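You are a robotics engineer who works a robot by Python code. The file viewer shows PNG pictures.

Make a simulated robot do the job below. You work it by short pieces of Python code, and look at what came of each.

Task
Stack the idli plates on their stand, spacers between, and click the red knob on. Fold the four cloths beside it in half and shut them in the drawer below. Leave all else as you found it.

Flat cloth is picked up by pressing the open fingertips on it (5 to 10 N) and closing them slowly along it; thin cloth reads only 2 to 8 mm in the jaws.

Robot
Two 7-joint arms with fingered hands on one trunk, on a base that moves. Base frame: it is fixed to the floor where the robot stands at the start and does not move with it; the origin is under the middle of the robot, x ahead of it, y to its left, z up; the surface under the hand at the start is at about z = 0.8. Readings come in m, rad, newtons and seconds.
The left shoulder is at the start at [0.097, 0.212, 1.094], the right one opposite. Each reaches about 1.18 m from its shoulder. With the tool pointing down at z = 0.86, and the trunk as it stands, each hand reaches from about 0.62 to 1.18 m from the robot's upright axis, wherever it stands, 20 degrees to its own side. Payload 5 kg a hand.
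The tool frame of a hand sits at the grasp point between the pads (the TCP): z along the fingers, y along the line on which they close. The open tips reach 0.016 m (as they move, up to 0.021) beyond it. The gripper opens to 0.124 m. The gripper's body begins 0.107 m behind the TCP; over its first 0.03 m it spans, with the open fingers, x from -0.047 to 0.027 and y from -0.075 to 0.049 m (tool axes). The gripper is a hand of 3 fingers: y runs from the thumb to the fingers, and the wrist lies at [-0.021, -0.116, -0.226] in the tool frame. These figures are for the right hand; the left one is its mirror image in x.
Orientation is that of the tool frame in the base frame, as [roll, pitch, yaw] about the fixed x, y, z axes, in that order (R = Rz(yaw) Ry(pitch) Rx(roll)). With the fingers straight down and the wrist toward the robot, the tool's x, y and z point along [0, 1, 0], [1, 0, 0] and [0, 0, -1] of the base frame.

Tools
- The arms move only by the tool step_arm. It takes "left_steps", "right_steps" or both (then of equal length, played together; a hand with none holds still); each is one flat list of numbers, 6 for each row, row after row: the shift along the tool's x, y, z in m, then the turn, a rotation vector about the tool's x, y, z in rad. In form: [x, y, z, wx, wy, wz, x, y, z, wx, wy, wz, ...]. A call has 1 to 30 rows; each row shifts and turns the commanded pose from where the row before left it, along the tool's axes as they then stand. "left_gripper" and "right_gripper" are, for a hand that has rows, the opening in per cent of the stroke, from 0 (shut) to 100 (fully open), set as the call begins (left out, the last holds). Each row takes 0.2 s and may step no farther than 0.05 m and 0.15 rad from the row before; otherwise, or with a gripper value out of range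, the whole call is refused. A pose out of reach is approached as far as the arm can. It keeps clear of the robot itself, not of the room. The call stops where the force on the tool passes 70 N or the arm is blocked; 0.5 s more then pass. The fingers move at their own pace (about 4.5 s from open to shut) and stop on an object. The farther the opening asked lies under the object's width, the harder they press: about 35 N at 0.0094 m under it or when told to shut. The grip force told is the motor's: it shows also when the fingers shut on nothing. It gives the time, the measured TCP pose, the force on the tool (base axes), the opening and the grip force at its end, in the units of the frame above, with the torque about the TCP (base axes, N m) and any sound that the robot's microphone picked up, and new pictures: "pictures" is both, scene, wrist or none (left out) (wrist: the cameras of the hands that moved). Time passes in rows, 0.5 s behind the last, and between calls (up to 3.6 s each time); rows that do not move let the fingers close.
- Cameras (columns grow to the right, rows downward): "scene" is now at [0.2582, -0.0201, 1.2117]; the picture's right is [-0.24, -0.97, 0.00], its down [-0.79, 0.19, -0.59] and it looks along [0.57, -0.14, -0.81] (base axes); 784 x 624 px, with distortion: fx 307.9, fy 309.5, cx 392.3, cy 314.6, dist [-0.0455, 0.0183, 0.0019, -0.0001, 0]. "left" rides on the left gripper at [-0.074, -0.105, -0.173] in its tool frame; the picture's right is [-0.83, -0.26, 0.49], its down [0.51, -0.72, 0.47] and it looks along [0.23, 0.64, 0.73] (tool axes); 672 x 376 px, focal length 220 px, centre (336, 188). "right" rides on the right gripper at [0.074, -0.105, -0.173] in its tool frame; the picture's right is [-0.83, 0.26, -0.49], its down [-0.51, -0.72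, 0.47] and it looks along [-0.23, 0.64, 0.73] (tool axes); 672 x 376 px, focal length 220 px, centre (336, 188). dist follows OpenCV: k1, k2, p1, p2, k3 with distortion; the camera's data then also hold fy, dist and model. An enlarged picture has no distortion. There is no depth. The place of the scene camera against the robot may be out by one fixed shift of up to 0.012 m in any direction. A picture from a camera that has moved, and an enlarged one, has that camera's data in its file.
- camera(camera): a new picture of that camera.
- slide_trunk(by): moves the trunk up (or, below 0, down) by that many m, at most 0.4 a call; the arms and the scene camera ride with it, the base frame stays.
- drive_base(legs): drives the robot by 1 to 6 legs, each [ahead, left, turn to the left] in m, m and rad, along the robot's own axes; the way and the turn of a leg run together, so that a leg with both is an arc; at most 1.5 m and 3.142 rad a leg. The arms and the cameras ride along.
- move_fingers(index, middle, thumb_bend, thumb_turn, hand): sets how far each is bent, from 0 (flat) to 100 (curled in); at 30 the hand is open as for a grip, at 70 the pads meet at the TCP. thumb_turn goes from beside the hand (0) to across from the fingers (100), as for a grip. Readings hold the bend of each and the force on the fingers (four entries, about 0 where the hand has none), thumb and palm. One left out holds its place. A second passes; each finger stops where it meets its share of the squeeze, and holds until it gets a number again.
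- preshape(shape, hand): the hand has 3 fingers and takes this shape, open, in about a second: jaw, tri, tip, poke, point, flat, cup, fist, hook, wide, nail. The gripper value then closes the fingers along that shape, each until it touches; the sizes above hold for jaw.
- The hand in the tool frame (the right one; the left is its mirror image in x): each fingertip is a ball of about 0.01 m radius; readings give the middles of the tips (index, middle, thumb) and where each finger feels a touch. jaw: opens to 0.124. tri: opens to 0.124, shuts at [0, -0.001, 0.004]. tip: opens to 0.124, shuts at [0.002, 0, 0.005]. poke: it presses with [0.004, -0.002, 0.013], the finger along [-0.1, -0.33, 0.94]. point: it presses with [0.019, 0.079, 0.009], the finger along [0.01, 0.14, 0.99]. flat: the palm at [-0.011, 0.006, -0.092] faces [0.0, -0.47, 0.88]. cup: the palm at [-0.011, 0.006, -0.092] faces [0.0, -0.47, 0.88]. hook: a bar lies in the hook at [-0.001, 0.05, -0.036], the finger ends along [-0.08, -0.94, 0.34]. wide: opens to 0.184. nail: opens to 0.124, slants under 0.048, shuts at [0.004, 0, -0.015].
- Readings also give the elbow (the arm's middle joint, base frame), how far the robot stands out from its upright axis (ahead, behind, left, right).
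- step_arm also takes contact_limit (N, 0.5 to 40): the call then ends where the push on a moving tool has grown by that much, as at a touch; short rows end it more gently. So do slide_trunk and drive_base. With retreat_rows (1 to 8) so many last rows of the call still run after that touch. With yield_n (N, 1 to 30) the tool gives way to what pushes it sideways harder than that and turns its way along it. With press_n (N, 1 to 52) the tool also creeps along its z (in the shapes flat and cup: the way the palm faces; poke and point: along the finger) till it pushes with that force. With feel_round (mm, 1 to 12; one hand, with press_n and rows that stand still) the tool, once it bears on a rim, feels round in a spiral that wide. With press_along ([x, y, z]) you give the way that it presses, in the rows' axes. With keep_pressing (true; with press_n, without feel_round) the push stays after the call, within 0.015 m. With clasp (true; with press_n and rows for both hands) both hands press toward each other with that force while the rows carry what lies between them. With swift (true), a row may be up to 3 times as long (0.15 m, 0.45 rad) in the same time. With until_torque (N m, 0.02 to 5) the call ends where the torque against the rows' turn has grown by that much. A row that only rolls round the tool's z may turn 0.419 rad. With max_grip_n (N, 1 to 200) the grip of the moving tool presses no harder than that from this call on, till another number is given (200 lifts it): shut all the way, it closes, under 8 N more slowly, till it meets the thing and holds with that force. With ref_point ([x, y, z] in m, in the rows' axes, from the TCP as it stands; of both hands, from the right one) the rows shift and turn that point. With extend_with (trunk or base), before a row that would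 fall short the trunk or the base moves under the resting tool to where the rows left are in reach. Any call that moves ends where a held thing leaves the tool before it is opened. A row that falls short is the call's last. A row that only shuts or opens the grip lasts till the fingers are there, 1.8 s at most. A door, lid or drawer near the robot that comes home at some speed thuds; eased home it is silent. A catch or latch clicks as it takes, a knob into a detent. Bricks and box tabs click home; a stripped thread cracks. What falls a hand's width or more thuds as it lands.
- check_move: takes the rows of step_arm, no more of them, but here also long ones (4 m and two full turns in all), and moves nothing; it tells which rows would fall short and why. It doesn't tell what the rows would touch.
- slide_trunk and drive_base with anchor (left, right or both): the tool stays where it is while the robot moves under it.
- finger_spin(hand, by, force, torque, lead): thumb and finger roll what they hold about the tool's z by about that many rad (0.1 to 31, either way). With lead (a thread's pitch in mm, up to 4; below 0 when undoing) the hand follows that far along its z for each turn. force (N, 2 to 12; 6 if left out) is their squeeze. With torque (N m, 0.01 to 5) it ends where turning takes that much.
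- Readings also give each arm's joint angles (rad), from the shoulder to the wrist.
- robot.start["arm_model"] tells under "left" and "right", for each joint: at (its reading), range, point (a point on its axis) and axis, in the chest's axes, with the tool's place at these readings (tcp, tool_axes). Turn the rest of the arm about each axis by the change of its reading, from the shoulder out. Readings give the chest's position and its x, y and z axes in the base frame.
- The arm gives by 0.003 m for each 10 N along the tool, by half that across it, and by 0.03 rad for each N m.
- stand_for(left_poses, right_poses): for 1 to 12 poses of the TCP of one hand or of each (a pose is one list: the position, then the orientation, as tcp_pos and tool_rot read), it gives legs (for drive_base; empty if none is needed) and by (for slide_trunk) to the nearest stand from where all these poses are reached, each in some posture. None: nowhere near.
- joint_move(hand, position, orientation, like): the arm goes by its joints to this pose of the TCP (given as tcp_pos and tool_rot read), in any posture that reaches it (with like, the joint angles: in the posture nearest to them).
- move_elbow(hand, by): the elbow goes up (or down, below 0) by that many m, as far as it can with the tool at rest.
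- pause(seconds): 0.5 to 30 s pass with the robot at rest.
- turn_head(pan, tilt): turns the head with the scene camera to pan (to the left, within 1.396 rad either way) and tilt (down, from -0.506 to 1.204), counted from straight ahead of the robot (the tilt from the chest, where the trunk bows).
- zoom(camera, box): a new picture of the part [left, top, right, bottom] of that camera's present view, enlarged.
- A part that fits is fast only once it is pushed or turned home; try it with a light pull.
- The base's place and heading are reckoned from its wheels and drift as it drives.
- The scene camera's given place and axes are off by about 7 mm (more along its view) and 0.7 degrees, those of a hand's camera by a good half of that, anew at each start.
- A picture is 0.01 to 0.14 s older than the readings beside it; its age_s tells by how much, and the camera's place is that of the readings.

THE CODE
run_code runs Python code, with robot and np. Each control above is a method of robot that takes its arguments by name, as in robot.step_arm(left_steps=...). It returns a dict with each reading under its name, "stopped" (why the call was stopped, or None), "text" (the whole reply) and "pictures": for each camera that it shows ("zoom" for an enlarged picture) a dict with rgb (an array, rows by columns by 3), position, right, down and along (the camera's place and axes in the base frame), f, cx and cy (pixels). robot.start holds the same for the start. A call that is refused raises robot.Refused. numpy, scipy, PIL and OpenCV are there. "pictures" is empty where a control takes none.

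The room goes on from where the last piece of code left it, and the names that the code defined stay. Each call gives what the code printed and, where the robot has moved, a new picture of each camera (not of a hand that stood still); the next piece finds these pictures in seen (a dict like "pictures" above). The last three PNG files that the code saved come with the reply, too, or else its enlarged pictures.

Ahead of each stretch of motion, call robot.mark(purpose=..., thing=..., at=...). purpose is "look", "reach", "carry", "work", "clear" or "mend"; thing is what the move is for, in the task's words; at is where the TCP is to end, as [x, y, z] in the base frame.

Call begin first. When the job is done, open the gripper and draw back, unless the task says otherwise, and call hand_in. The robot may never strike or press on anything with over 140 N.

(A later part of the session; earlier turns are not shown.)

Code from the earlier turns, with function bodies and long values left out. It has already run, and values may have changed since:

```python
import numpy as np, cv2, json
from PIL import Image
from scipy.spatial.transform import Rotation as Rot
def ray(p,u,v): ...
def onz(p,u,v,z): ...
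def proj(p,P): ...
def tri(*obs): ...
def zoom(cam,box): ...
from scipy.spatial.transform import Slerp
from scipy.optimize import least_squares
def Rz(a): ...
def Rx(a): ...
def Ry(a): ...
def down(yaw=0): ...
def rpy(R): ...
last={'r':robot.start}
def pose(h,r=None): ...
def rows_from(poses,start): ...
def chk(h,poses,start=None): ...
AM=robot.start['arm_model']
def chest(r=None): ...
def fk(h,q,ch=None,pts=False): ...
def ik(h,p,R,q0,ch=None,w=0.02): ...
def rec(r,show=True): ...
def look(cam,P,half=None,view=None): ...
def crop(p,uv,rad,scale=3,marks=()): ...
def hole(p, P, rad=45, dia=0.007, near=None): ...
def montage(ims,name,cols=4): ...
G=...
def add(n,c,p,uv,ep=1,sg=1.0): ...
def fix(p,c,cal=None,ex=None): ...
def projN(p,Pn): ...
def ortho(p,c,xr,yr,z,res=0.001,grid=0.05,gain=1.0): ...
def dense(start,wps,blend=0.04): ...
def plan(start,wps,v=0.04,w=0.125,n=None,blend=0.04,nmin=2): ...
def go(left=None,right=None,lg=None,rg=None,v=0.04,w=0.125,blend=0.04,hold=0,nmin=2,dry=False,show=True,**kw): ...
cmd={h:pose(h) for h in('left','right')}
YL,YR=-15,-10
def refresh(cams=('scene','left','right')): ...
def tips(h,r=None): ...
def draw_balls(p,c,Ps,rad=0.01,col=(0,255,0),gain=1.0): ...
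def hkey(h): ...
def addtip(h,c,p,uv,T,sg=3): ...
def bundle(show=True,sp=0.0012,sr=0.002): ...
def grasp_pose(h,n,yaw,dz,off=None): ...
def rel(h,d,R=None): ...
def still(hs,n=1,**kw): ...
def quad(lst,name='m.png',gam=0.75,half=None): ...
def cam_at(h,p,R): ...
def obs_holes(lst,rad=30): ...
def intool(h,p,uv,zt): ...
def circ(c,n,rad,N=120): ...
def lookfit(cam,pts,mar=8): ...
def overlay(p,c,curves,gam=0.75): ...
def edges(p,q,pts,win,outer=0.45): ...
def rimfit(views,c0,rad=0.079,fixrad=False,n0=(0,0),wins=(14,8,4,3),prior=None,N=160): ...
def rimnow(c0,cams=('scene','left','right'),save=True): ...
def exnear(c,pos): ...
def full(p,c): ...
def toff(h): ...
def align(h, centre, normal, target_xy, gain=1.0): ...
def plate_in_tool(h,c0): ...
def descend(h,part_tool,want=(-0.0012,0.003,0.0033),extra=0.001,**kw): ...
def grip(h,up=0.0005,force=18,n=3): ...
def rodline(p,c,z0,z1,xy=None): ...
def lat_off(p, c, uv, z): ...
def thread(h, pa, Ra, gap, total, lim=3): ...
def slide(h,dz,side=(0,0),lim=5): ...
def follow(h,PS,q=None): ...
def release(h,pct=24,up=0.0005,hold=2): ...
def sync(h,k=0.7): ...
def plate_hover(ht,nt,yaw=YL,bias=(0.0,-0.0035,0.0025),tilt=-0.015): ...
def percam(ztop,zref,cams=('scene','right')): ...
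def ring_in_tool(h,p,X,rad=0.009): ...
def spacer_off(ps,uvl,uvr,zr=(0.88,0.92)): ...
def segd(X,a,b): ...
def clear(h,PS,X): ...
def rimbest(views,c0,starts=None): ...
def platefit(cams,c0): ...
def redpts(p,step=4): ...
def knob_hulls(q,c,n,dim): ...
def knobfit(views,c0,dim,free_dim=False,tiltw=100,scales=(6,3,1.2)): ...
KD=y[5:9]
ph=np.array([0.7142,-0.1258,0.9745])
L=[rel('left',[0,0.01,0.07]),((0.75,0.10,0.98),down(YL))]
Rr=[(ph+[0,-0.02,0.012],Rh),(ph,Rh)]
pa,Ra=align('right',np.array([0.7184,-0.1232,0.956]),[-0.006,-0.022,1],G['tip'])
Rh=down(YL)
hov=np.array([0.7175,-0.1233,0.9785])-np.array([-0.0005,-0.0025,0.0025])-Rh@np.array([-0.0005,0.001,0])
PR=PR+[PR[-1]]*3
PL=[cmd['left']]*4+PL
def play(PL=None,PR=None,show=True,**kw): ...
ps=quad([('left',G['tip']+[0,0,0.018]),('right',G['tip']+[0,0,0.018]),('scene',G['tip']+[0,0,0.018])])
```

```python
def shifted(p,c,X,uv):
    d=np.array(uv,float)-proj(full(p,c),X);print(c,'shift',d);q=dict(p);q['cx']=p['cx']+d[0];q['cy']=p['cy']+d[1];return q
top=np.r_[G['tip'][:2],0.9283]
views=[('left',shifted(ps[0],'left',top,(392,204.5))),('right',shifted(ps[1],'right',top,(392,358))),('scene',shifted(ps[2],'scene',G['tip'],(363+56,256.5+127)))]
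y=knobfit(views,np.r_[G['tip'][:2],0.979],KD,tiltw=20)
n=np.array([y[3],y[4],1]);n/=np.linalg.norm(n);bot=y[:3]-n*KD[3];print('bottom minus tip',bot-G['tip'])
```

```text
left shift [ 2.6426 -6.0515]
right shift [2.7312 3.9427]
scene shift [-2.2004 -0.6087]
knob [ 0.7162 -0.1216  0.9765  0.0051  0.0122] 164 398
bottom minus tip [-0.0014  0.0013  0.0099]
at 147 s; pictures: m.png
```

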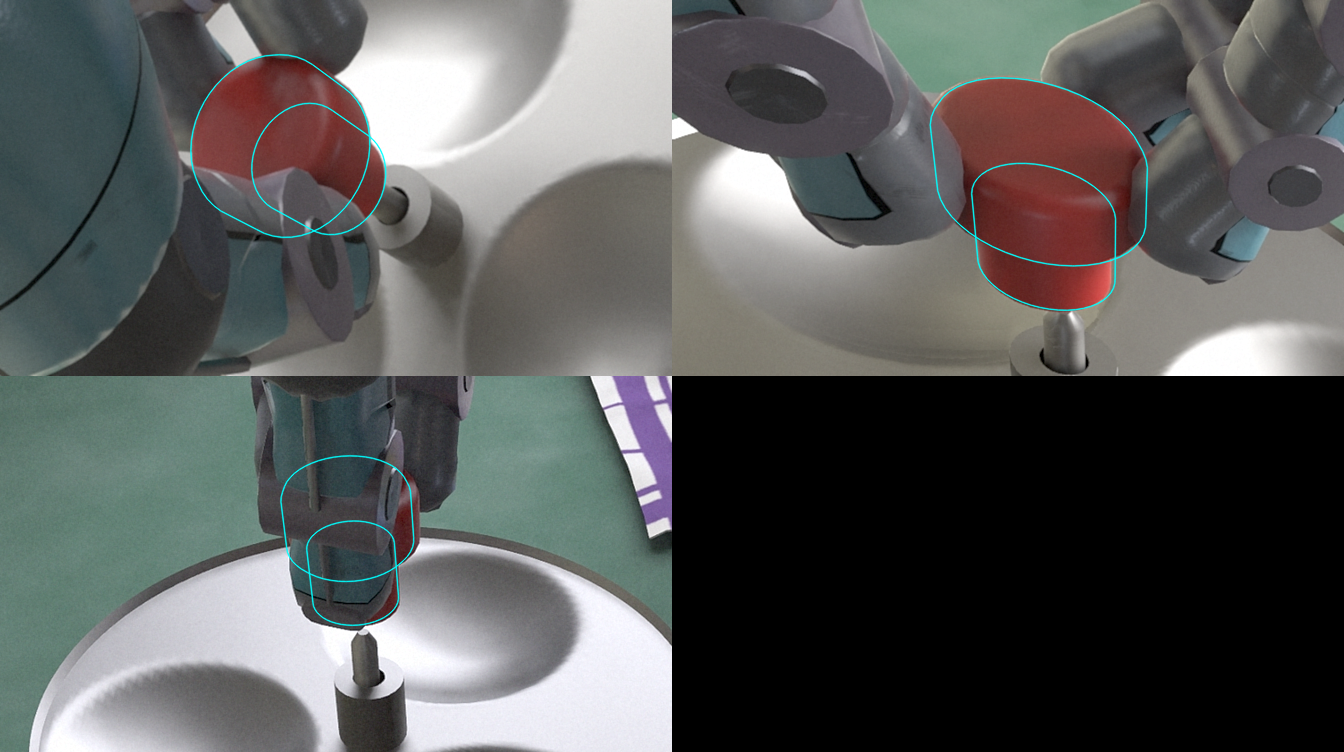

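```python
pa=cmd['left'][0]+[0.0014,-0.0008,0];Ra=cmd['left'][1];z0=pa[2]
robot.mark(purpose='work',thing='red knob',at=(pa-[0,0,0.0215]).tolist())
A=[(pa-[0,0,z],Ra) for z in [0.003,0.006,0.008]+list(np.arange(0.0095,0.0245,0.0014))]
r=play(A,None,left_gripper=0,max_grip_n=45,contact_limit=4)
print('went',z0-r['left_tcp_pos'][2],r.get('left_touch'))
if r['stopped']: cmd['left']=(np.r_[pa[:2],pose('left')[0][2]],Ra)
ps=quad([('left',G['tip']),('right',G['tip']),('scene',G['tip'])])
```

```text
t 149.7 stopped: stopped in row 13 (left hand): the force on the tool changed by as much as was asked; the commanded pose now lies on the row's line, as far along as the tool got
left [0.7187, -0.1199, 0.9577] [-3.141, -0.002, 1.307] F [0.1, 1.2, 1.4] M [-0.02, 0.0, -0.01] w 0.014 g 34.4 ff [19.1, 21.9, 0.0, 0.1, 33.9, 0.1]
right [0.7142, -0.335, 0.9746] [3.14, 0.005, 1.831] F [-0.2, 0.4, 0.2] M [-0.08, -0.01, -0.04] w 0.0311 g 0.1 ff [0.1, 0.1, 0.1, 0.0, 0.0, 0.1]
{"left joints allow a turn about the tool's z of": [4.189, -2.094], 'robot x, y, heading': [0.0886, -0.0491, -0.005], 'chest position': [0.1716, -0.05, 1.1051], 'stopped in row 13 (left hand)': "the force on the tool changed by as much as was asked; the commanded pose now lies on the row's line, as far along as the tool got"}
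  left err [0.0003 0.0007 0.0053] [-0.0001  0.0002 -0.002 ] q [2.03, 0.466, -1.182, 2.176, 0.974, -1.761, 1.25] elbow [0.626, 0.347, 1.034]
went 0.01822999999999997 [[-0.0082, 0.0098, 0.0051], [0.0074, 0.0098, 0.0052], [-0.0016, -0.0134, 0.0043]]
at 150 s; pictures: scene, left, m.png
```

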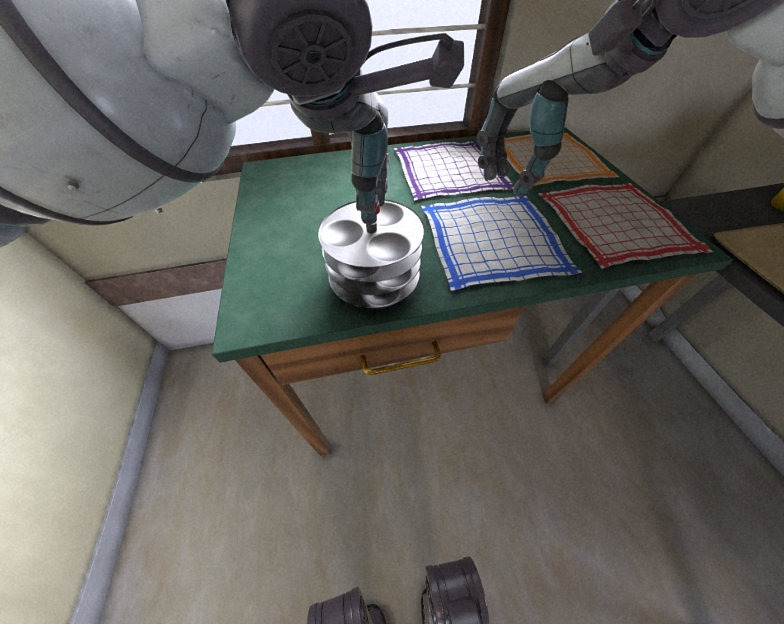

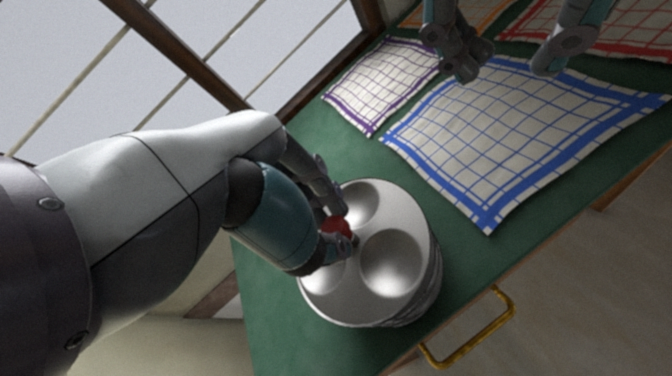

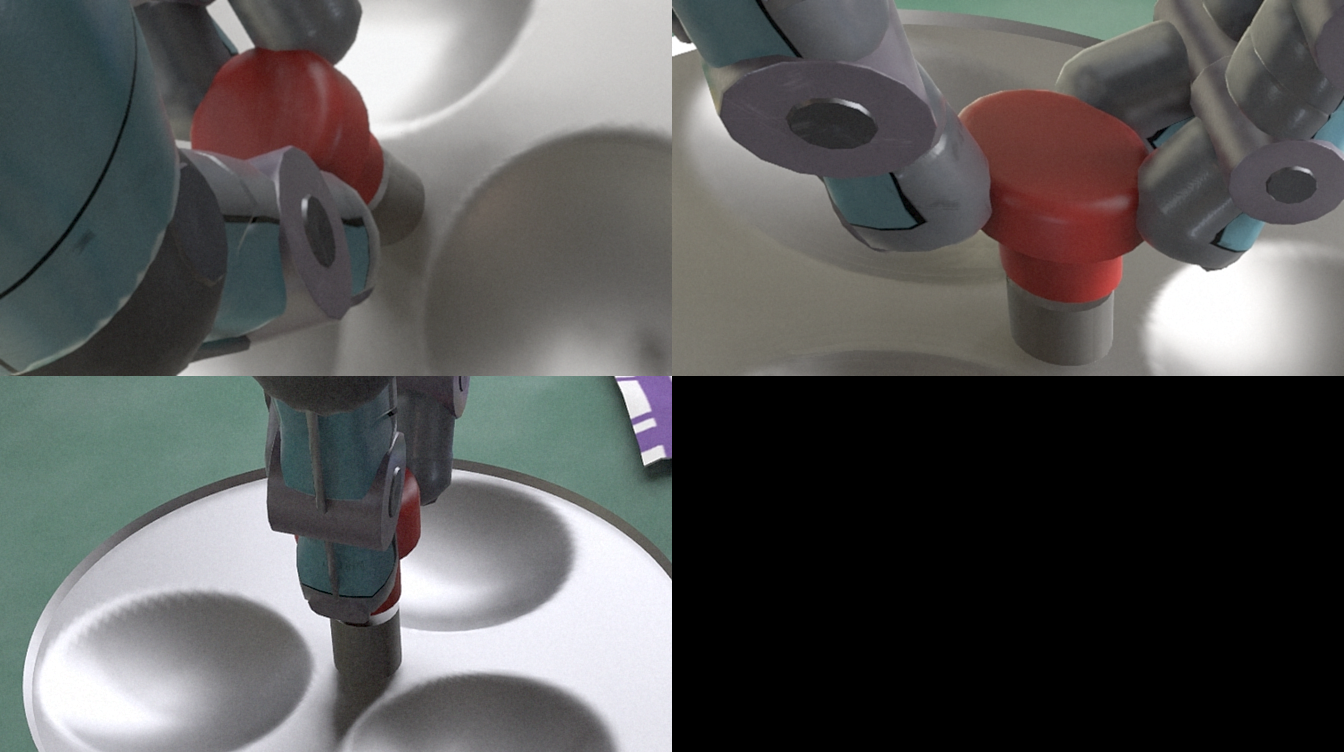

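```python
p0=cmd['left'][0]+[0,0.0003,0]
A=[(p0-[0,0,z],Ra) for z in np.arange(0.001,0.0161,0.001)]
r=play(A,None,contact_limit=32)
print(r['text'][-900:]);print(r.get('left_touch'))
ps=quad([('left',G['tip']),('right',G['tip']),('scene',G['tip'])])
```

```text
t 153.2 stopped: None
left [0.7177, -0.1205, 0.955] [3.133, 0.002, 1.309] F [-0.7, 2.2, 28.8] M [0.02, 0.0, 0.04] w 0.0146 g 34.8 ff [16.3, 15.7, 0.0, 0.1, 37.8, 0.0]
right [0.7122, -0.3347, 0.9762] [3.138, 0.007, 1.831] F [-0.2, 0.4, 0.1] M [-0.07, -0.01, -0.04] w 0.0311 g 0.0 ff [0.1, 0.0, 0.0, 0.0, 0.0, 0.0]
{"left joints allow a turn about the tool's z of": [4.189, -1.745], 'robot x, y, heading': [0.0886, -0.0491, -0.005], 'chest position': [0.1694, -0.0496, 1.1053], 'heard': 'snap'}
  left err [-0.0007 -0.0002  0.0133] [-0.0063 -0.0076  0.    ] q [2.019, 0.468, -1.185, 2.18, 0.958, -1.754, 1.251] elbow [0.6261, 0.3468, 1.0291]
6261, 0.3468, 1.0291]
right_tcp_pos: [0.7122, -0.3347, 0.9762]
right_tool_rot: [3.138, 0.007, 1.831]
right_force: [-0.2, 0.4, 0.1]
right_moment: [-0.07, -0.01, -0.04]
right_gripper_width: 0.0311
right_grasp_force: 0.0
right_shape: tri
right_bend: [59.0, 60.0, 61.0, 100.0]
right_finger forces: [0.1, 0.0, 0.0, 0.0, 0.0, 0.0]
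right_fingertips: [[0.0122, 0.026, 0.0049], [-0.012, 0.0264, 0.0048], [0.0008, -0.0262, 0.0045]]
right_joint angles: [1.799, 1.278, -0.848, 2.283, -1.854, 1.407, -2.452]
right_elbow: [0.348, -0.7119, 1.052]
left joints allow a turn about the tool's z of: [4.189, -1.745]
trunk travel left (down, up): [-0.282, 0.281]
robot x, y, heading: [0.0886, -0.0491, -0.005]
stands out: [0.7, 0.3, 0.48, 0.75]
chest position: [0.1694, -0.0496, 1.1053]
chest axes: [[0.8122, -0.0004, -0.5833], [0.0001, 1.0, -0.0004], [0.5833, 0.0003, 0.8122]]
head pan, tilt: [-0.239, 0.941]
heard: snap
[[-0.0076, 0.0101, 0.0054], [0.0097, 0.0094, 0.0055], [-0.0004, -0.0132, 0.0039]]
at 153 s; pictures: scene, m.png
```

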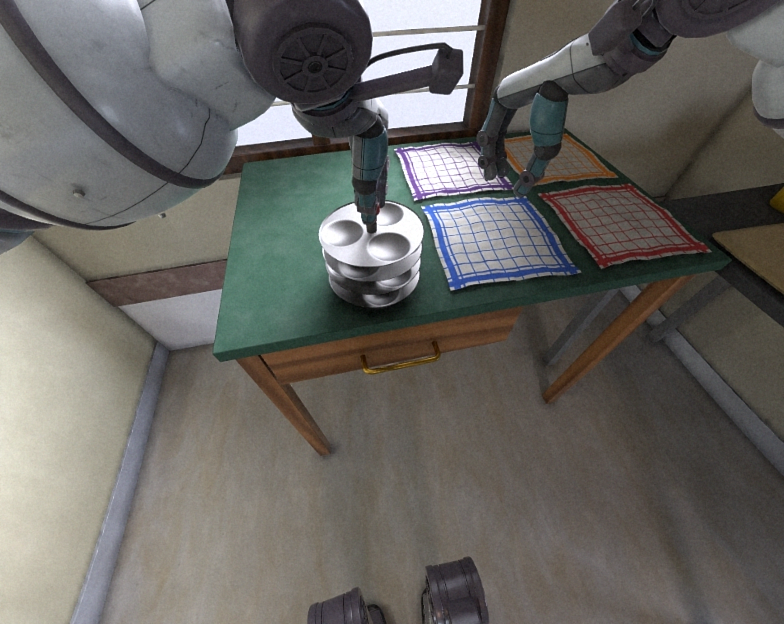

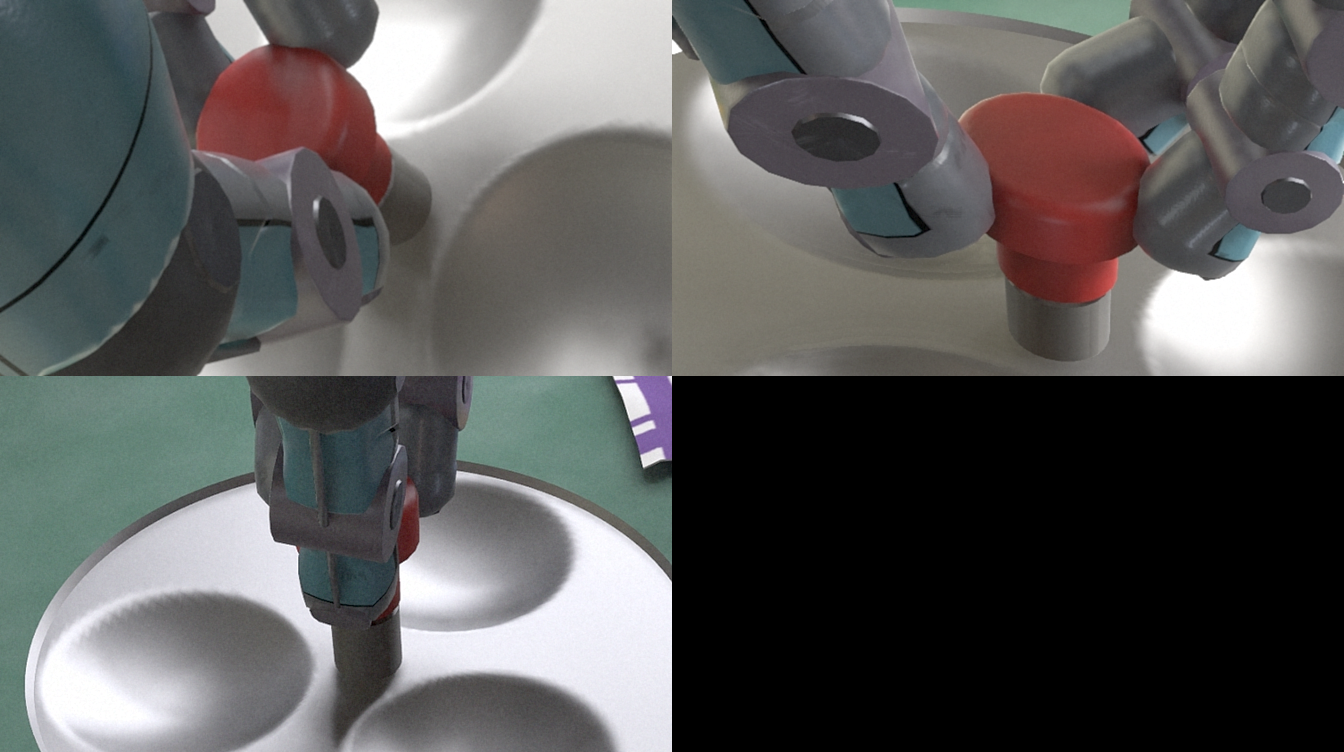

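```python
cmd['left']=A[-1]
B_=[(np.r_[p0[:2],z],Ra) for z in(0.946,0.950,0.953,0.9548,0.956,0.9568,0.9568,0.9568)]
robot.mark(purpose='work',thing='red knob',at=[p0[0],p0[1],0.9568])
r=play(B_,None)
print(r.get('left_mean force'),r.get('heard'))
ps=quad([('right',G['tip']),('scene',G['tip'])])
```

```text
t 154.8 stopped: None
left [0.7181, -0.1198, 0.9564] [3.14, -0.002, 1.309] F [0.3, 0.8, 0.1] M [-0.06, -0.04, 0.03] w 0.0143 g 24.8 ff [12.4, 12.1, 0.0, 0.0, 24.4, 0.0]
right [0.7142, -0.3348, 0.9749] [3.14, 0.005, 1.831] F [-0.2, 0.5, 0.0] M [-0.08, -0.02, -0.04] w 0.0311 g 0.0 ff [0.0, 0.1, 0.0, 0.0, 0.0, 0.0]
{"left joints allow a turn about the tool's z of": [4.189, -2.094], 'robot x, y, heading': [0.0886, -0.0491, -0.005], 'chest position': [0.1718, -0.0499, 1.1052]}
  left err [-0.0003  0.0005 -0.0004] [-0.0006 -0.0019 -0.    ] q [2.023, 0.464, -1.178, 2.18, 0.969, -1.765, 1.25] elbow [0.6262, 0.346, 1.0312]
[0.53, 1.16, 0.13] None
at 155 s; pictures: scene, m.png
```

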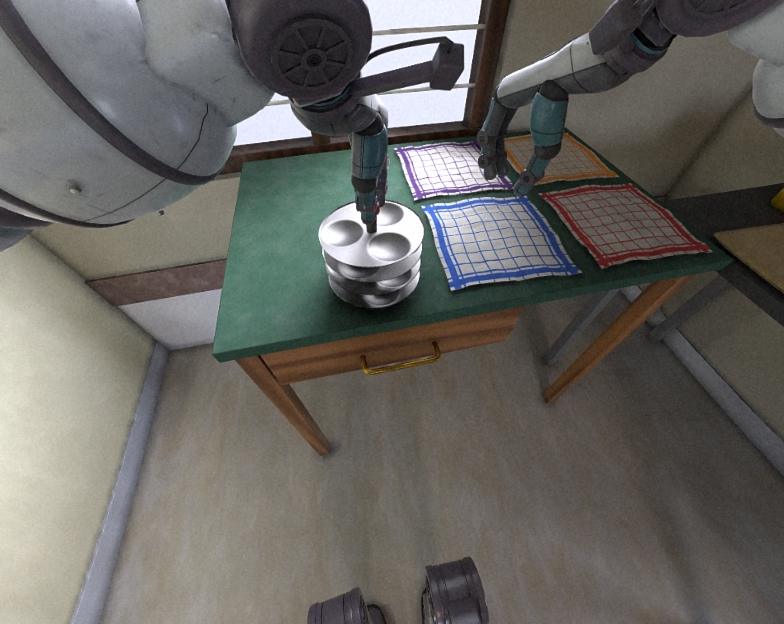

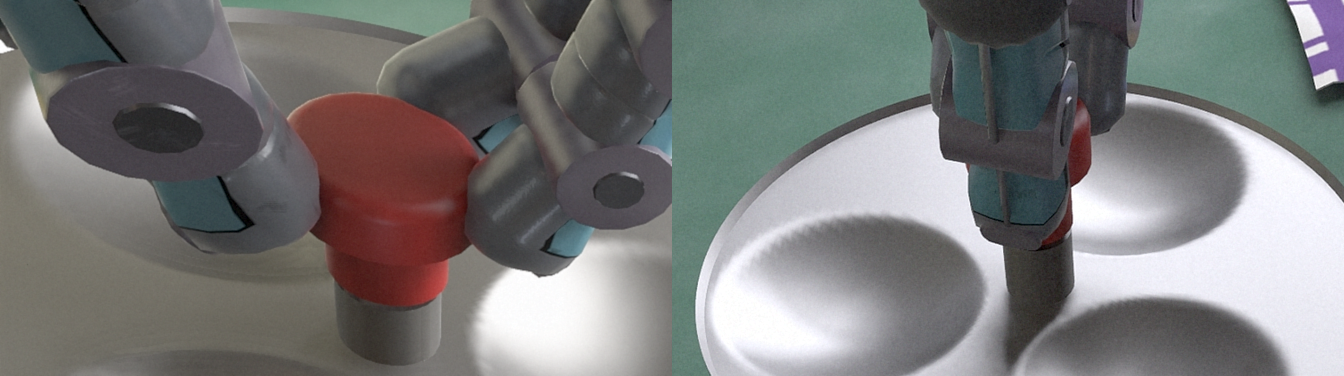

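```python
B_=[(np.r_[p0[:2],z],Ra) for z in(0.9575,0.9582,0.9589,0.9589,0.9589)]
r=play(B_,None)
print(r.get('left_mean force'),r.get('heard'))
ps=quad([('right',G['tip']),('scene',G['tip'])])
```

```text
t 155.9 stopped: None
left [0.7185, -0.1191, 0.9568] [-3.141, -0.002, 1.309] F [0.1, 2.3, -4.7] M [-0.03, -0.07, 0.02] w 0.0129 g 35.0 ff [14.4, 16.8, 0.0, 0.0, 31.1, 0.0]
right [0.7144, -0.3349, 0.9747] [3.14, 0.005, 1.831] F [-0.1, 0.5, 0.1] M [-0.09, 0.0, -0.04] w 0.0311 g 0.1 ff [0.0, 0.0, 0.1, 0.0, 0.1, 0.0]
{"left joints allow a turn about the tool's z of": [4.189, -2.094], 'robot x, y, heading': [0.0886, -0.0491, -0.005], 'chest position': [0.1721, -0.0499, 1.1051]}
  left err [ 0.0001  0.0012 -0.0021] [-0.0001  0.0002  0.    ] q [2.023, 0.466, -1.178, 2.178, 0.969, -1.765, 1.248] elbow [0.626, 0.3469, 1.0311]
[0.0, 2.25, -4.57] None
at 156 s; pictures: scene, m.png
```

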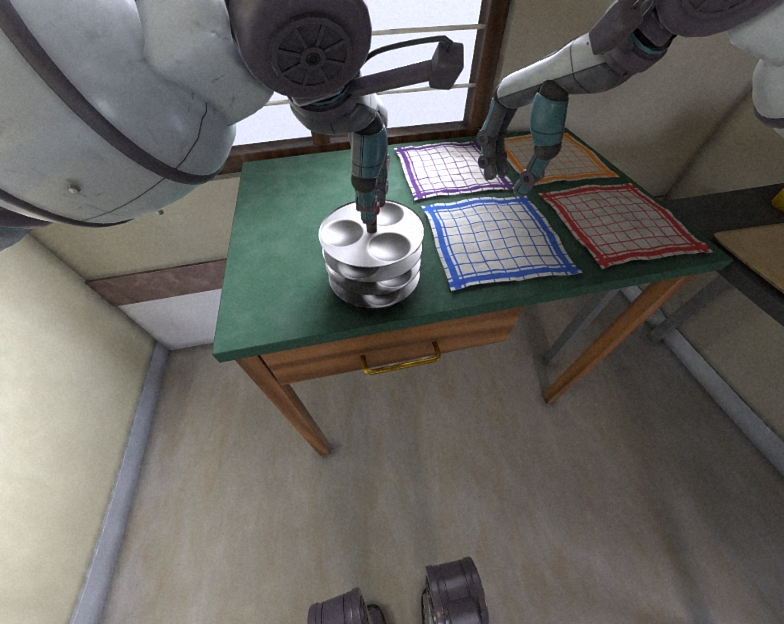

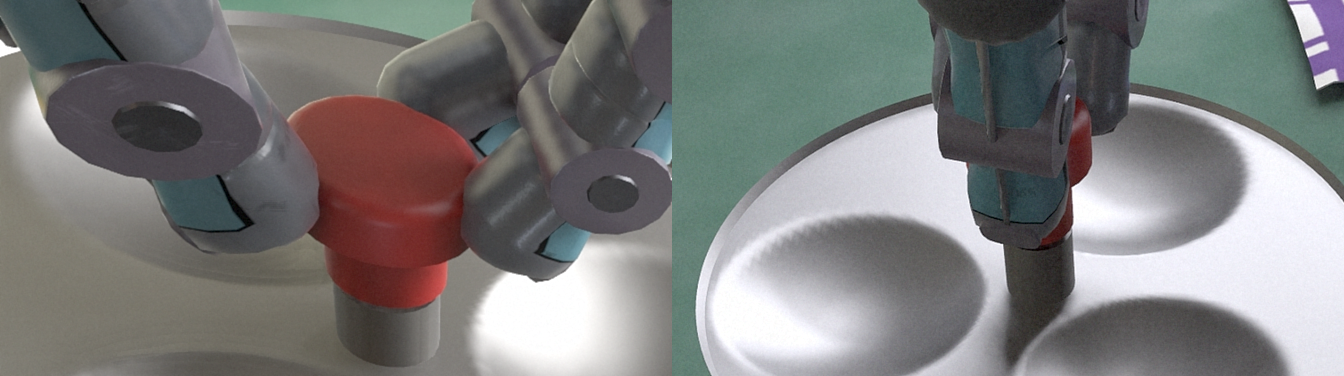

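```python
robot.mark(purpose='clear',thing='red knob',at=[0.718,-0.12,1.0])
A=[(np.r_[p0[:2]+[0,0.0005],0.9566],Ra)]*4+[(np.r_[p0[:2],z],Ra) for z in(0.962,0.975,0.99,1.0)]
r=play(A,None,left_gripper=40,max_grip_n=200)
refresh();pk=look('scene',G['tip']-[0,0,0.05],half=75);pk2=look('right',G['tip']-[0,0,0.04],half=110)
montage([pk['rgb'],pk2['rgb']],'m.png',2)
def skel(p,c,hs=('left','right')):
    im=p['rgb'].copy();q=full(p,c)
    for h in hs:
        _,_,Pn=fk(h,last['r'][h+'_joint angles'],pts=True);Pn=Pn+[pose(h)[0]]
        for a,b in zip(Pn[2:-1],Pn[3:]):
            X=a+np.linspace(0,1,40)[:,None]*(b-a);ok=((X-q['position'])@q['along'])>0.08;u,v=projN(q,X[ok])
            for uu,vv in zip(u,v):
                if abs(uu)<3000 and abs(vv)<3000: cv2.circle(im,(int(uu),int(vv)),1,(0,255,0),-1)
    return im
robot.mark(purpose='look',thing='side table beside the cloths',at=pose('right')[0].tolist())
r=rec(robot.turn_head(pan=-1.15,tilt=0.35));SIDE=r['pictures']['scene']
```

```text
t 158.0 stopped: None
left [0.7182, -0.1206, 0.9994] [-3.141, -0.002, 1.307] F [-0.2, 0.1, 0.1] M [-0.02, -0.02, -0.01] w 0.0493 g 0.0 ff [0.0, 0.0, 0.0, 0.0, 0.0, 0.0]
right [0.7139, -0.3351, 0.9746] [3.14, 0.005, 1.829] F [-0.3, 0.5, 0.0] M [-0.09, -0.03, -0.05] w 0.0311 g 0.0 ff [0.0, 0.0, 0.1, 0.0, 0.1, 0.0]
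{"left joints allow a turn about the tool's z of": [4.014, -2.094], 'robot x, y, heading': [0.0886, -0.0491, -0.005], 'chest position': [0.1714, -0.0501, 1.1057]}
  left err [-0.0002 -0.0003 -0.0006] [-0.0001  0.0002 -0.002 ] q [2.131, 0.468, -1.19, 2.154, 1.068, -1.751, 1.267] elbow [0.6301, 0.3481, 1.0789]
t 159.6 stopped: None
left [0.7182, -0.1206, 0.9992] [-3.141, -0.002, 1.307] F [-0.2, 0.1, 0.0] M [-0.03, -0.03, 0.01] w 0.0493 g 0.0 ff [0.1, 0.0, 0.0, 0.0, 0.1, 0.0]
right [0.714, -0.3351, 0.9747] [3.14, 0.005, 1.829] F [-0.2, 0.5, 0.0] M [-0.08, -0.01, -0.04] w 0.0311 g 0.0 ff [0.0, 0.0, 0.0, 0.1, 0.0, 0.1]
{'robot x, y, heading': [0.0886, -0.0491, -0.005], 'chest position': [0.1716, -0.0502, 1.1057]}
at 160 s; pictures: scene, left, m.png
```

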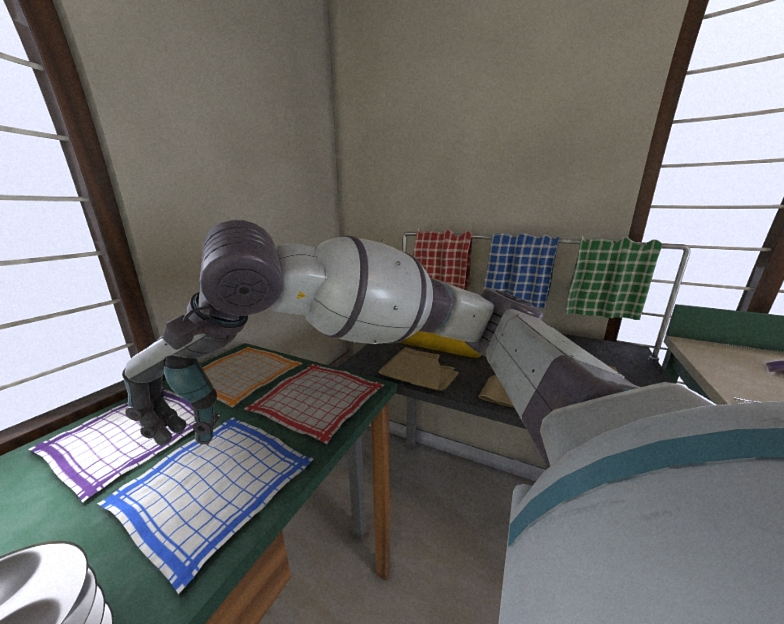

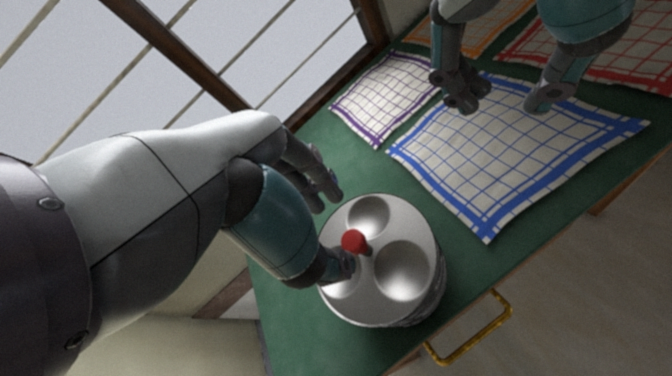

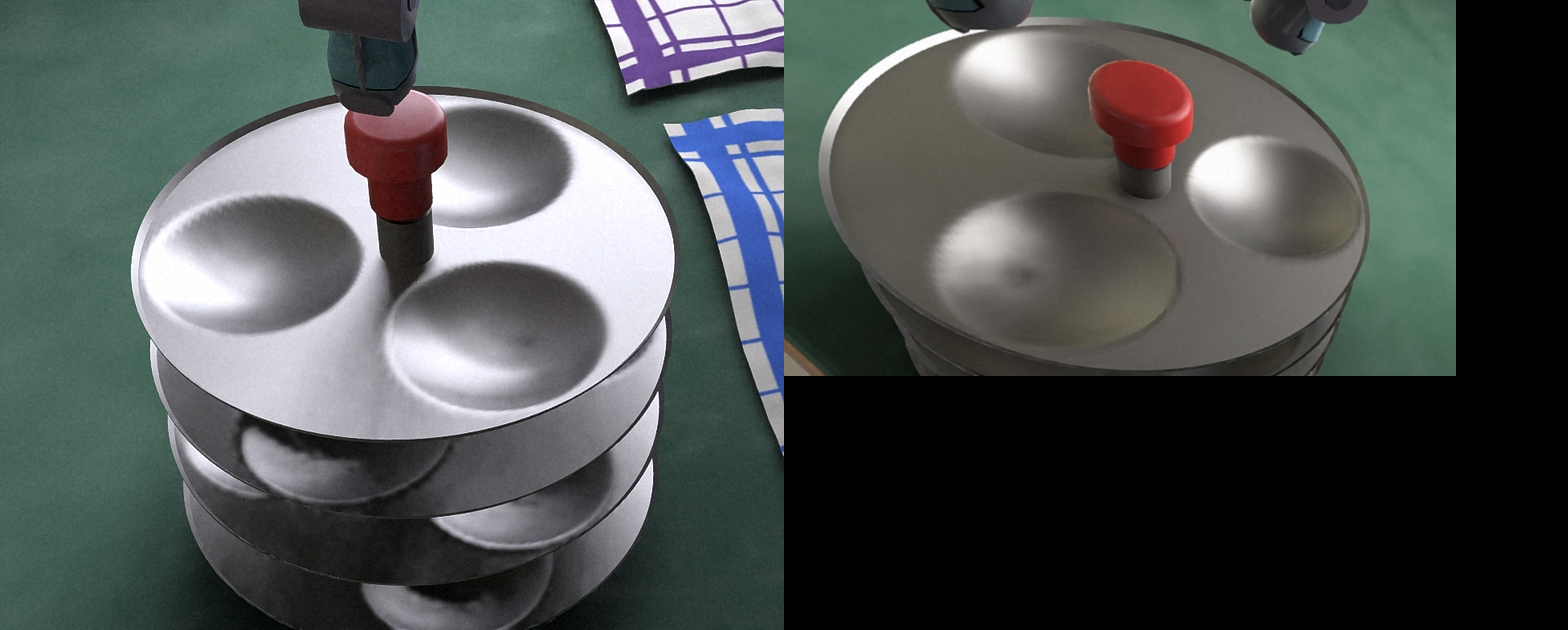

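```python
refresh();pz=zoom('scene',[90,190,620,480])
Image.fromarray(skel(pz,'scene',('right',))).save('a.png')
pz2=zoom('scene',[330,220,700,470]);Image.fromarray(pz2['rgb']).save('b.png')
q=full(SIDE,'scene')
for z in(0.72,0.75): print(z,'side table edge',onz(q,400,394,z),onz(q,520,425,z),'yellow base',onz(q,410,343,z),onz(q,478,359,z),'back edge',onz(q,365,342,z),onz(q,655,347,z))
_,_,Pn=fk('right',last['r']['right_joint angles'],pts=True)
for X in Pn: print(X,proj(full(pz,'scene'),X),'mm/px',1000*np.linalg.norm(X-q['position'])/pz['f'])
```

```text
0.72 side table edge [ 0.6252 -0.8838  0.72  ] [ 0.2796 -0.8833  0.72  ] yellow base [ 0.732  -1.2358  0.72  ] [ 0.4476 -1.2092  0.72  ] back edge [ 0.9084 -1.1676  0.72  ] [-0.2023 -1.6093  0.72  ]
0.75 side table edge [ 0.6078 -0.8434  0.75  ] [ 0.2811 -0.8429  0.75  ] yellow base [ 0.7088 -1.176   0.75  ] [ 0.44   -1.1509  0.75  ] back edge [ 0.8755 -1.1116  0.75  ] [-0.1743 -1.5291  0.75  ]
[ 0.1878 -0.1782  1.094 ] [1844.9982 2199.6826] mm/px 0.4823767364691346
[ 0.1878 -0.2619  1.094 ] [1083.3355  860.6925] mm/px 0.5443186634180008
[ 0.226  -0.3994  1.078 ] [771.5928 483.4403] mm/px 0.7388675325873105
[ 0.348  -0.7123  1.0525] [604.0138 302.2526] mm/px 1.3716852537233464
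[ 0.4504 -0.6217  1.1031] [508.244  275.2349] mm/px 1.1818891812797552
[ 0.6068 -0.3846  1.2005] [228.1694 218.9773] mm/px 0.877022911075215
[ 0.6391 -0.3763  1.1567] [201.1161 270.4208] mm/px 0.9447836161924252
at 160 s; pictures: a.png, b.png
```

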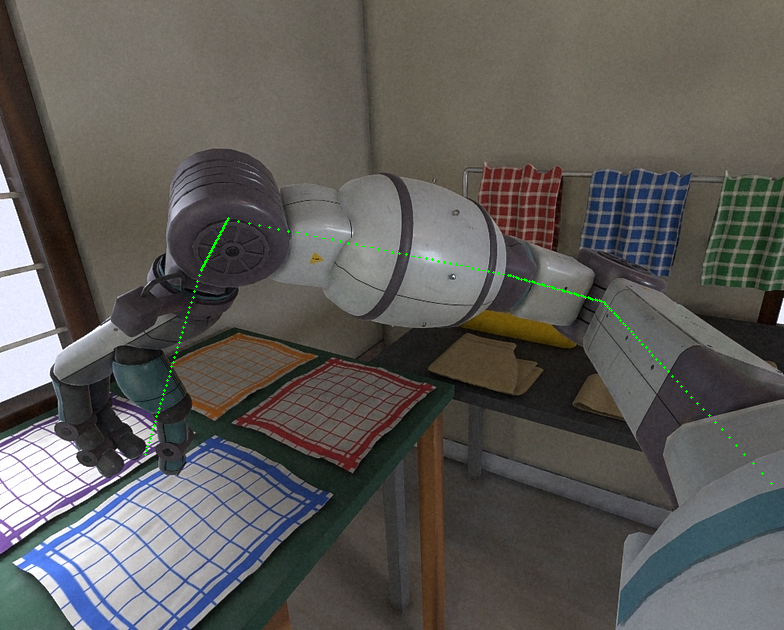

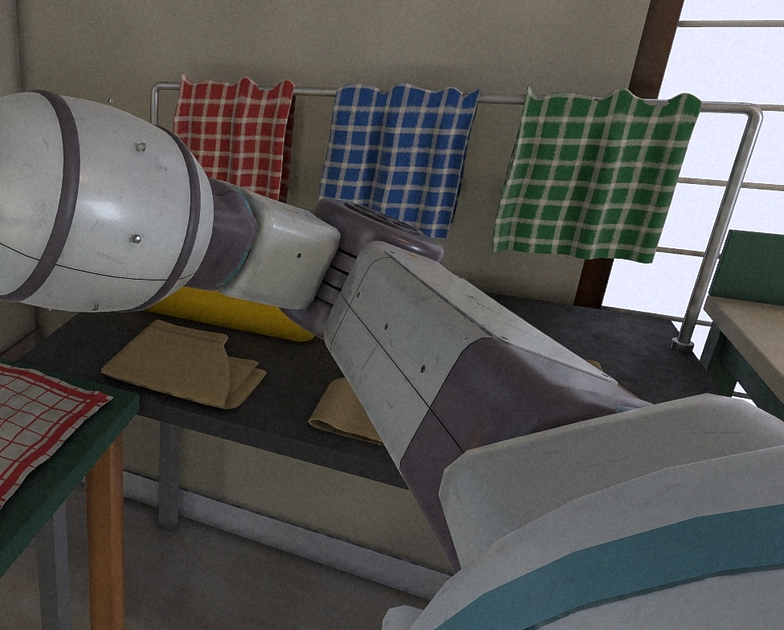

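```python
STK=np.vstack([circ(np.r_[G['tip'][:2],z],[0,0,1],0.08,24) for z in(0.915,0.86)]+[circ(np.r_[G['tip'][:2],0.956],[0,0,1],0.014,8)])
def spheres(h,q,ch):
    p,R,Pn=fk(h,q,ch,pts=True);s=1 if h=='right' else -1;S_=[]
    for t in np.linspace(0,1,6): S_.append((Pn[2]+t*(Pn[3]-Pn[2]),0.065))
    S_.append((Pn[3],0.08));S_.append(((Pn[3]+Pn[4])/2,0.055))
    for t,r_ in((0,0.05),(0.15,0.068),(0.3,0.078),(0.45,0.08),(0.6,0.072),(0.8,0.055),(1,0.075)): S_.append((Pn[4]+t*(Pn[5]-Pn[4]),r_))
    S_.append((Pn[6],0.05))
    S_.append((p+R@np.array([0.074*s,-0.105,-0.173]),0.032))
    for v,r_ in(((0,-0.05,-0.115),0.04),((-0.005*s,0.02,-0.105),0.035),((0,-0.07,-0.16),0.04),((0,0.04,-0.05),0.028),((0,-0.045,-0.05),0.022)): S_.append((p+R@np.array(v),r_))
    return S_,Pn
def chest_at(bx,by,th=0,r=None):
    c,C=chest(r);b=np.array((r or last['r'])['robot x, y, heading']);Q=Rz(th)
    return np.array([bx,by,0])+Q@(c-np.r_[b[:2],0]),Q@C
def sim(h,poses,ch,q=None,step=0.05,obst=None):
    q=np.array(q if q is not None else last['r'][h+'_joint angles']);cur=fk(h,q,ch);cur=(cur[0],Rot.from_matrix(cur[1]).as_matrix());out=[]
    rg=np.array(AM[h]['range']);obst=STK if obst is None else obst
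    for p,R in poses:
        n=max(1,int(np.linalg.norm(np.array(p)-cur[0])/step));sl=Slerp([0,1],Rot.from_matrix([cur[1],R]));worst=9;E=0
        for t in np.linspace(0,1,n+1)[1:]:
            q,e,a=ik(h,cur[0]+t*(np.array(p)-cur[0]),sl(t).as_matrix(),q,ch);E=max(E,e+a*0.1)
            S_,Pn=spheres(h,q,ch);worst=min(worst,min(np.linalg.norm(obst-c,axis=1).min()-r_ for c,r_ in S_))
        cur=(np.array(p,float),R);m=np.minimum(q-rg[:,0],rg[:,1]-q)
        out.append(dict(q=q,elbow=Pn[3],clear=worst,err=E,marg=m.min(),j=int(m.argmin())+1))
    return out
def fmt(o): return ' | '.join('c%.2f e%.3f m%.2f(j%d) el%s'%(k['clear'],k['err'],k['marg'],k['j'],np.round(k['elbow'],2)) for k in o)
YF=8
def pair(x,y,z,sep=0.19,tilt=0,rot=0):
    Q=Rz(rot);c=np.array([x,y,z])
    return (c+Q@[0,sep/2,0],Q@Ry(-tilt)@down(-YF)),(c+Q@[0,-sep/2,0],Q@Ry(-tilt)@down(YF))
for bx,by in((0.09,-0.47),(0.09,-0.40)):
    ch=chest_at(bx,by);print('BASE',bx,by)
    qs={h:None for h in('left','right')}
    for nm,x,y,xe in(('blue',0.785,-0.39,0.67),('red',0.77,-0.677,0.66),('orange',1.06,-0.685,0.845),('purple',1.07,-0.398,0.845)):
        W=[pair(x,y,0.90),pair(x,y,0.815),pair((x+xe+0.12)/2,y,0.96),pair(xe,y,0.825,tilt=15)]
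        for i,h in enumerate(('left','right')):
            o=sim(h,[w[i] for w in W],ch,qs[h],step=0.08);qs[h]=o[-1]['q'];print(nm,h,fmt(o[1:]))
```

```text
BASE 0.09 -0.47
blue left c0.03 e0.000 m0.32(j4) el[0.46 0.13 1.  ] | c0.11 e0.000 m0.35(j4) el[0.48 0.12 1.05] | c0.06 e0.028 m0.00(j4) el[0.39 0.16 0.98]
blue right c0.21 e0.000 m0.39(j4) el[ 0.56 -0.94  0.94] | c0.28 e0.000 m0.25(j6) el[ 0.6  -0.92  1.01] | c0.25 e0.000 m0.02(j4) el[ 0.54 -0.95  0.92]
red left c-0.05 e0.000 m0.32(j6) el[ 0.62 -0.12  0.94] | c0.00 e0.000 m0.18(j6) el[ 0.65 -0.14  1.02] | c-0.06 e0.000 m0.10(j6) el[ 0.62 -0.13  0.93]
red right c0.49 e0.000 m0.33(j4) el[ 0.35 -1.13  1.02] | c0.53 e0.000 m0.36(j4) el[ 0.38 -1.12  1.06] | c0.51 e0.013 m0.00(j4) el[ 0.23 -1.16  1.08]
orange left c0.00 e0.000 m0.55(j2) el[ 0.66 -0.22  0.99] | c0.05 e0.000 m0.54(j6) el[ 0.66 -0.2   1.06] | c-0.05 e0.000 m0.44(j6) el[ 0.62 -0.12  0.94]
orange right c0.53 e0.000 m0.27(j7) el[ 0.54 -1.    1.01] | c0.55 e0.000 m0.31(j7) el[ 0.53 -1.02  1.07] | c0.49 e0.000 m0.39(j4) el[ 0.36 -1.13  1.02]
purple left c-0.01 e0.000 m0.84(j6) el[ 0.59 -0.02  0.98] | c0.08 e0.000 m0.63(j6) el[0.59 0.01 1.05] | c0.00 e0.000 m0.35(j4) el[0.46 0.11 0.96]
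purple right c0.29 e0.000 m0.61(j5) el[ 0.64 -0.83  1.  ] | c0.32 e0.000 m0.60(j6) el[ 0.63 -0.86  1.07] | c0.21 e0.000 m0.18(j5) el[ 0.56 -0.95  0.96]
BASE 0.09 -0.4
blue left c0.02 e0.000 m0.34(j4) el[0.51 0.15 0.99] | c0.11 e0.000 m0.36(j4) el[0.53 0.14 1.05] | c0.06 e0.021 m0.00(j4) el[0.47 0.17 0.96]
blue right c0.21 e0.000 m0.35(j4) el[ 0.52 -0.93  0.94] | c0.28 e0.000 m0.31(j6) el[ 0.56 -0.91  1.01] | c0.24 e0.016 m0.00(j4) el[ 0.49 -0.95  0.94]
red left c-0.06 e0.000 m0.30(j6) el[ 0.64 -0.11  0.94] | c-0.00 e0.000 m0.16(j6) el[ 0.66 -0.14  1.02] | c-0.06 e0.000 m0.07(j6) el[ 0.64 -0.13  0.94]
red right c0.49 e0.000 m0.39(j4) el[ 0.3  -1.08  1.05] | c0.53 e0.000 m0.41(j4) el[ 0.33 -1.07  1.07] | c0.51 e0.000 m0.04(j4) el[ 0.17 -1.09  1.11]
orange left c0.01 e0.000 m0.41(j2) el[ 0.66 -0.22  1.  ] | c0.05 e0.000 m0.46(j2) el[ 0.67 -0.2   1.06] | c-0.05 e0.000 m0.42(j6) el[ 0.64 -0.12  0.95]
orange right c0.53 e0.000 m0.15(j7) el[ 0.53 -0.95  1.02] | c0.55 e0.000 m0.20(j7) el[ 0.5  -0.98  1.08] | c0.49 e0.000 m0.45(j4) el[ 0.32 -1.07  1.05]
purple left c-0.00 e0.000 m0.81(j6) el[0.61 0.01 0.98] | c0.08 e0.000 m0.59(j6) el[0.61 0.03 1.05] | c-0.01 e0.000 m0.36(j4) el[0.51 0.14 0.95]
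purple right c0.29 e0.000 m0.57(j7) el[ 0.62 -0.81  1.02] | c0.32 e0.000 m0.61(j7) el[ 0.61 -0.84  1.08] | c0.21 e0.000 m0.23(j5) el[ 0.52 -0.94  0.98]
at 160 s; pictures: none, as the robot has not moved
```

```python
def ik_el(h,p,R,q0,ch,ez):
    rg=np.array(AM[h]['range']);q0=np.clip(np.array(q0,float),rg[:,0]+1e-3,rg[:,1]-1e-3)
    def f(q):
        a,A,Pn=fk(h,q,ch,pts=True)
        return np.r_[(a-p)*10,Rot.from_matrix(A@R.T).as_rotvec()*3,(Pn[3][2]-ez)*1.0,0.002*(q-q0)]
    s=least_squares(f,q0,bounds=(rg[:,0],rg[:,1]));a,A=fk(h,s.x,ch)
    return s.x,np.linalg.norm(a-p)
for bx,by in((0.02,-0.47),(0.05,-0.47)):
  for ez in(1.15,1.25):
    ch=chest_at(bx,by);print('BASE',bx,by,ez)
    w=pair(0.785,-0.39,0.95)[0];q=sim('left',[w],ch)[-1]['q'];q,e=ik_el('left',*w,q,ch,ez);print(q,e)
    for nm,x,y,xe in(('blue',0.785,-0.39,0.67),('red',0.77,-0.677,0.66),('orange',1.06,-0.685,0.845),('purple',1.07,-0.398,0.845)):
        W=[pair(x,y,0.90),pair(x,y,0.815),pair((x+xe+0.12)/2,y,0.96),pair(xe,y,0.825,tilt=15)]
        o=sim('left',[w[0] for w in W],ch,q,step=0.08);q=o[-1]['q'];print(nm,fmt(o[1:]))
```

```text
BASE 0.02 -0.47 1.15
[ 2.3834  0.945  -1.6229  1.9956  1.1841 -1.233   0.9916] 7.644963071274084e-08
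blue c0.05 e0.000 m0.51(j4) el[0.43 0.11 1.09] | c0.11 e0.000 m0.53(j4) el[0.42 0.11 1.15] | c0.06 e0.000 m0.09(j4) el[0.36 0.16 1.07]
red c0.09 e0.000 m0.63(j6) el[ 0.57 -0.11  1.07] | c0.15 e0.000 m0.53(j6) el[ 0.57 -0.11  1.14] | c0.08 e0.000 m0.30(j4) el[ 0.57 -0.11  1.06]
orange c0.11 e0.000 m0.43(j2) el[ 0.6  -0.28  1.06] | c0.15 e0.000 m0.53(j2) el[ 0.6  -0.24  1.13] | c0.06 e0.000 m0.67(j6) el[ 0.58 -0.12  1.04]
purple c0.02 e0.000 m0.87(j2) el[ 0.56 -0.07  1.04] | c0.12 e0.000 m0.75(j1) el[ 0.54 -0.03  1.11] | c0.03 e0.000 m0.53(j4) el[0.43 0.1  1.02]
BASE 0.02 -0.47 1.25
[ 2.7421  0.8818 -2.0742  1.9956  1.2845 -1.0024  1.0811] 1.514376384091908e-07
blue c0.05 e0.000 m0.42(j1) el[0.44 0.09 1.19] | c0.11 e0.000 m0.24(j1) el[0.41 0.09 1.25] | c0.06 e0.000 m0.09(j4) el[0.37 0.15 1.14]
red c0.16 e0.000 m0.59(j1) el[ 0.58 -0.13  1.17] | c0.24 e0.000 m0.44(j1) el[ 0.55 -0.12  1.24] | c0.16 e0.000 m0.30(j4) el[ 0.58 -0.14  1.16]
orange c0.13 e0.000 m0.42(j2) el[ 0.6  -0.29  1.09] | c0.19 e0.000 m0.53(j2) el[ 0.59 -0.24  1.17] | c0.12 e0.000 m0.72(j1) el[ 0.58 -0.13  1.11]
purple c0.04 e0.000 m0.79(j1) el[ 0.56 -0.07  1.08] | c0.14 e0.000 m0.62(j1) el[ 0.53 -0.03  1.15] | c0.04 e0.000 m0.53(j4) el[0.44 0.1  1.07]
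BASE 0.05 -0.47 1.15
[ 2.3917  0.9806 -1.6218  2.0755  1.1772 -1.2551  1.0323] 8.026437896829113e-08
blue c0.05 e0.000 m0.43(j4) el[0.45 0.12 1.09] | c0.11 e0.000 m0.45(j4) el[0.44 0.12 1.15] | c0.06 e0.000 m0.02(j4) el[0.38 0.16 1.07]
red c0.07 e0.000 m0.59(j4) el[ 0.6  -0.11  1.07] | c0.14 e0.000 m0.49(j6) el[ 0.6  -0.11  1.15] | c0.07 e0.000 m0.24(j4) el[ 0.61 -0.12  1.06]
orange c0.08 e0.000 m0.50(j2) el[ 0.63 -0.25  1.06] | c0.13 e0.000 m0.58(j2) el[ 0.62 -0.21  1.13] | c0.05 e0.000 m0.63(j6) el[ 0.6  -0.12  1.04]
purple c0.02 e0.000 m0.88(j1) el[ 0.58 -0.04  1.05] | c0.12 e0.000 m0.73(j1) el[ 0.55 -0.    1.12] | c0.03 e0.000 m0.45(j4) el[0.45 0.11 1.03]
BASE 0.05 -0.47 1.25
[ 2.7664  0.917  -2.081   2.0755  1.2639 -1.0267  1.1239] 1.6479448099618823e-07
blue c0.05 e0.000 m0.40(j1) el[0.46 0.1  1.19] | c0.11 e0.000 m0.22(j1) el[0.43 0.1  1.25] | c0.06 e0.000 m0.02(j4) el[0.39 0.15 1.14]
red c0.16 e0.000 m0.58(j1) el[ 0.6  -0.12  1.17] | c0.23 e0.000 m0.43(j1) el[ 0.58 -0.11  1.24] | c0.15 e0.000 m0.24(j4) el[ 0.61 -0.15  1.17]
orange c0.12 e0.000 m0.49(j2) el[ 0.63 -0.25  1.1 ] | c0.18 e0.000 m0.57(j1) el[ 0.62 -0.21  1.18] | c0.11 e0.000 m0.66(j4) el[ 0.61 -0.13  1.12]
purple c0.05 e0.000 m0.76(j1) el[ 0.58 -0.04  1.09] | c0.15 e0.000 m0.58(j1) el[ 0.55 -0.    1.17] | c0.04 e0.000 m0.45(j4) el[0.45 0.11 1.08]
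at 160 s; pictures: none, as the robot has not moved
```

```python
robot.mark(purpose='reach',thing='red cloth',at=[0.77,-0.58,0.82])
r=rec(robot.move_elbow(hand='left',by=0.17),False);print(r['left_joint angles'],r['left_elbow'],r['left_tcp_pos'],r['stopped'])
r=rec(robot.preshape(shape='jaw',hand='left'),False);r=rec(robot.preshape(shape='jaw',hand='right'),False)
r=rec(robot.turn_head(pan=-0.2,tilt=0.9),False)
r=rec(robot.drive_base(legs=[[-0.05,-0.42,0]]))
cmd={h:pose(h) for h in('left','right')}
print(r['left_elbow'],r['right_elbow'])
```

```text
[2.585, 0.527, -1.662, 2.152, 1.269, -1.353, 1.433] [0.589, 0.3709, 1.254] [0.7177, -0.1213, 0.9999] None
t 168.9 stopped: None
left [0.6707, -0.534, 0.9995] [3.141, -0.002, 1.311] F [-0.4, -0.1, 0.2] M [0.01, -0.04, 0.0] w 0.1238 g 0.0 ff [0.1, 0.0, 0.0, 0.0, 0.0, 0.0]
right [0.6678, -0.7488, 0.9746] [3.14, 0.003, 1.834] F [-0.3, 0.0, 0.0] M [-0.02, -0.04, -0.02] w 0.1168 g 0.0 ff [0.0, 0.0, 0.0, 0.0, 0.0, 0.0]
{'robot x, y, heading': [0.0429, -0.4646, 0.004], 'chest position': [0.1239, -0.4664, 1.1051]}
[0.5389, -0.0412, 1.2529] [0.3041, -1.1258, 1.0519]
at 169 s; pictures: scene, right, left
```

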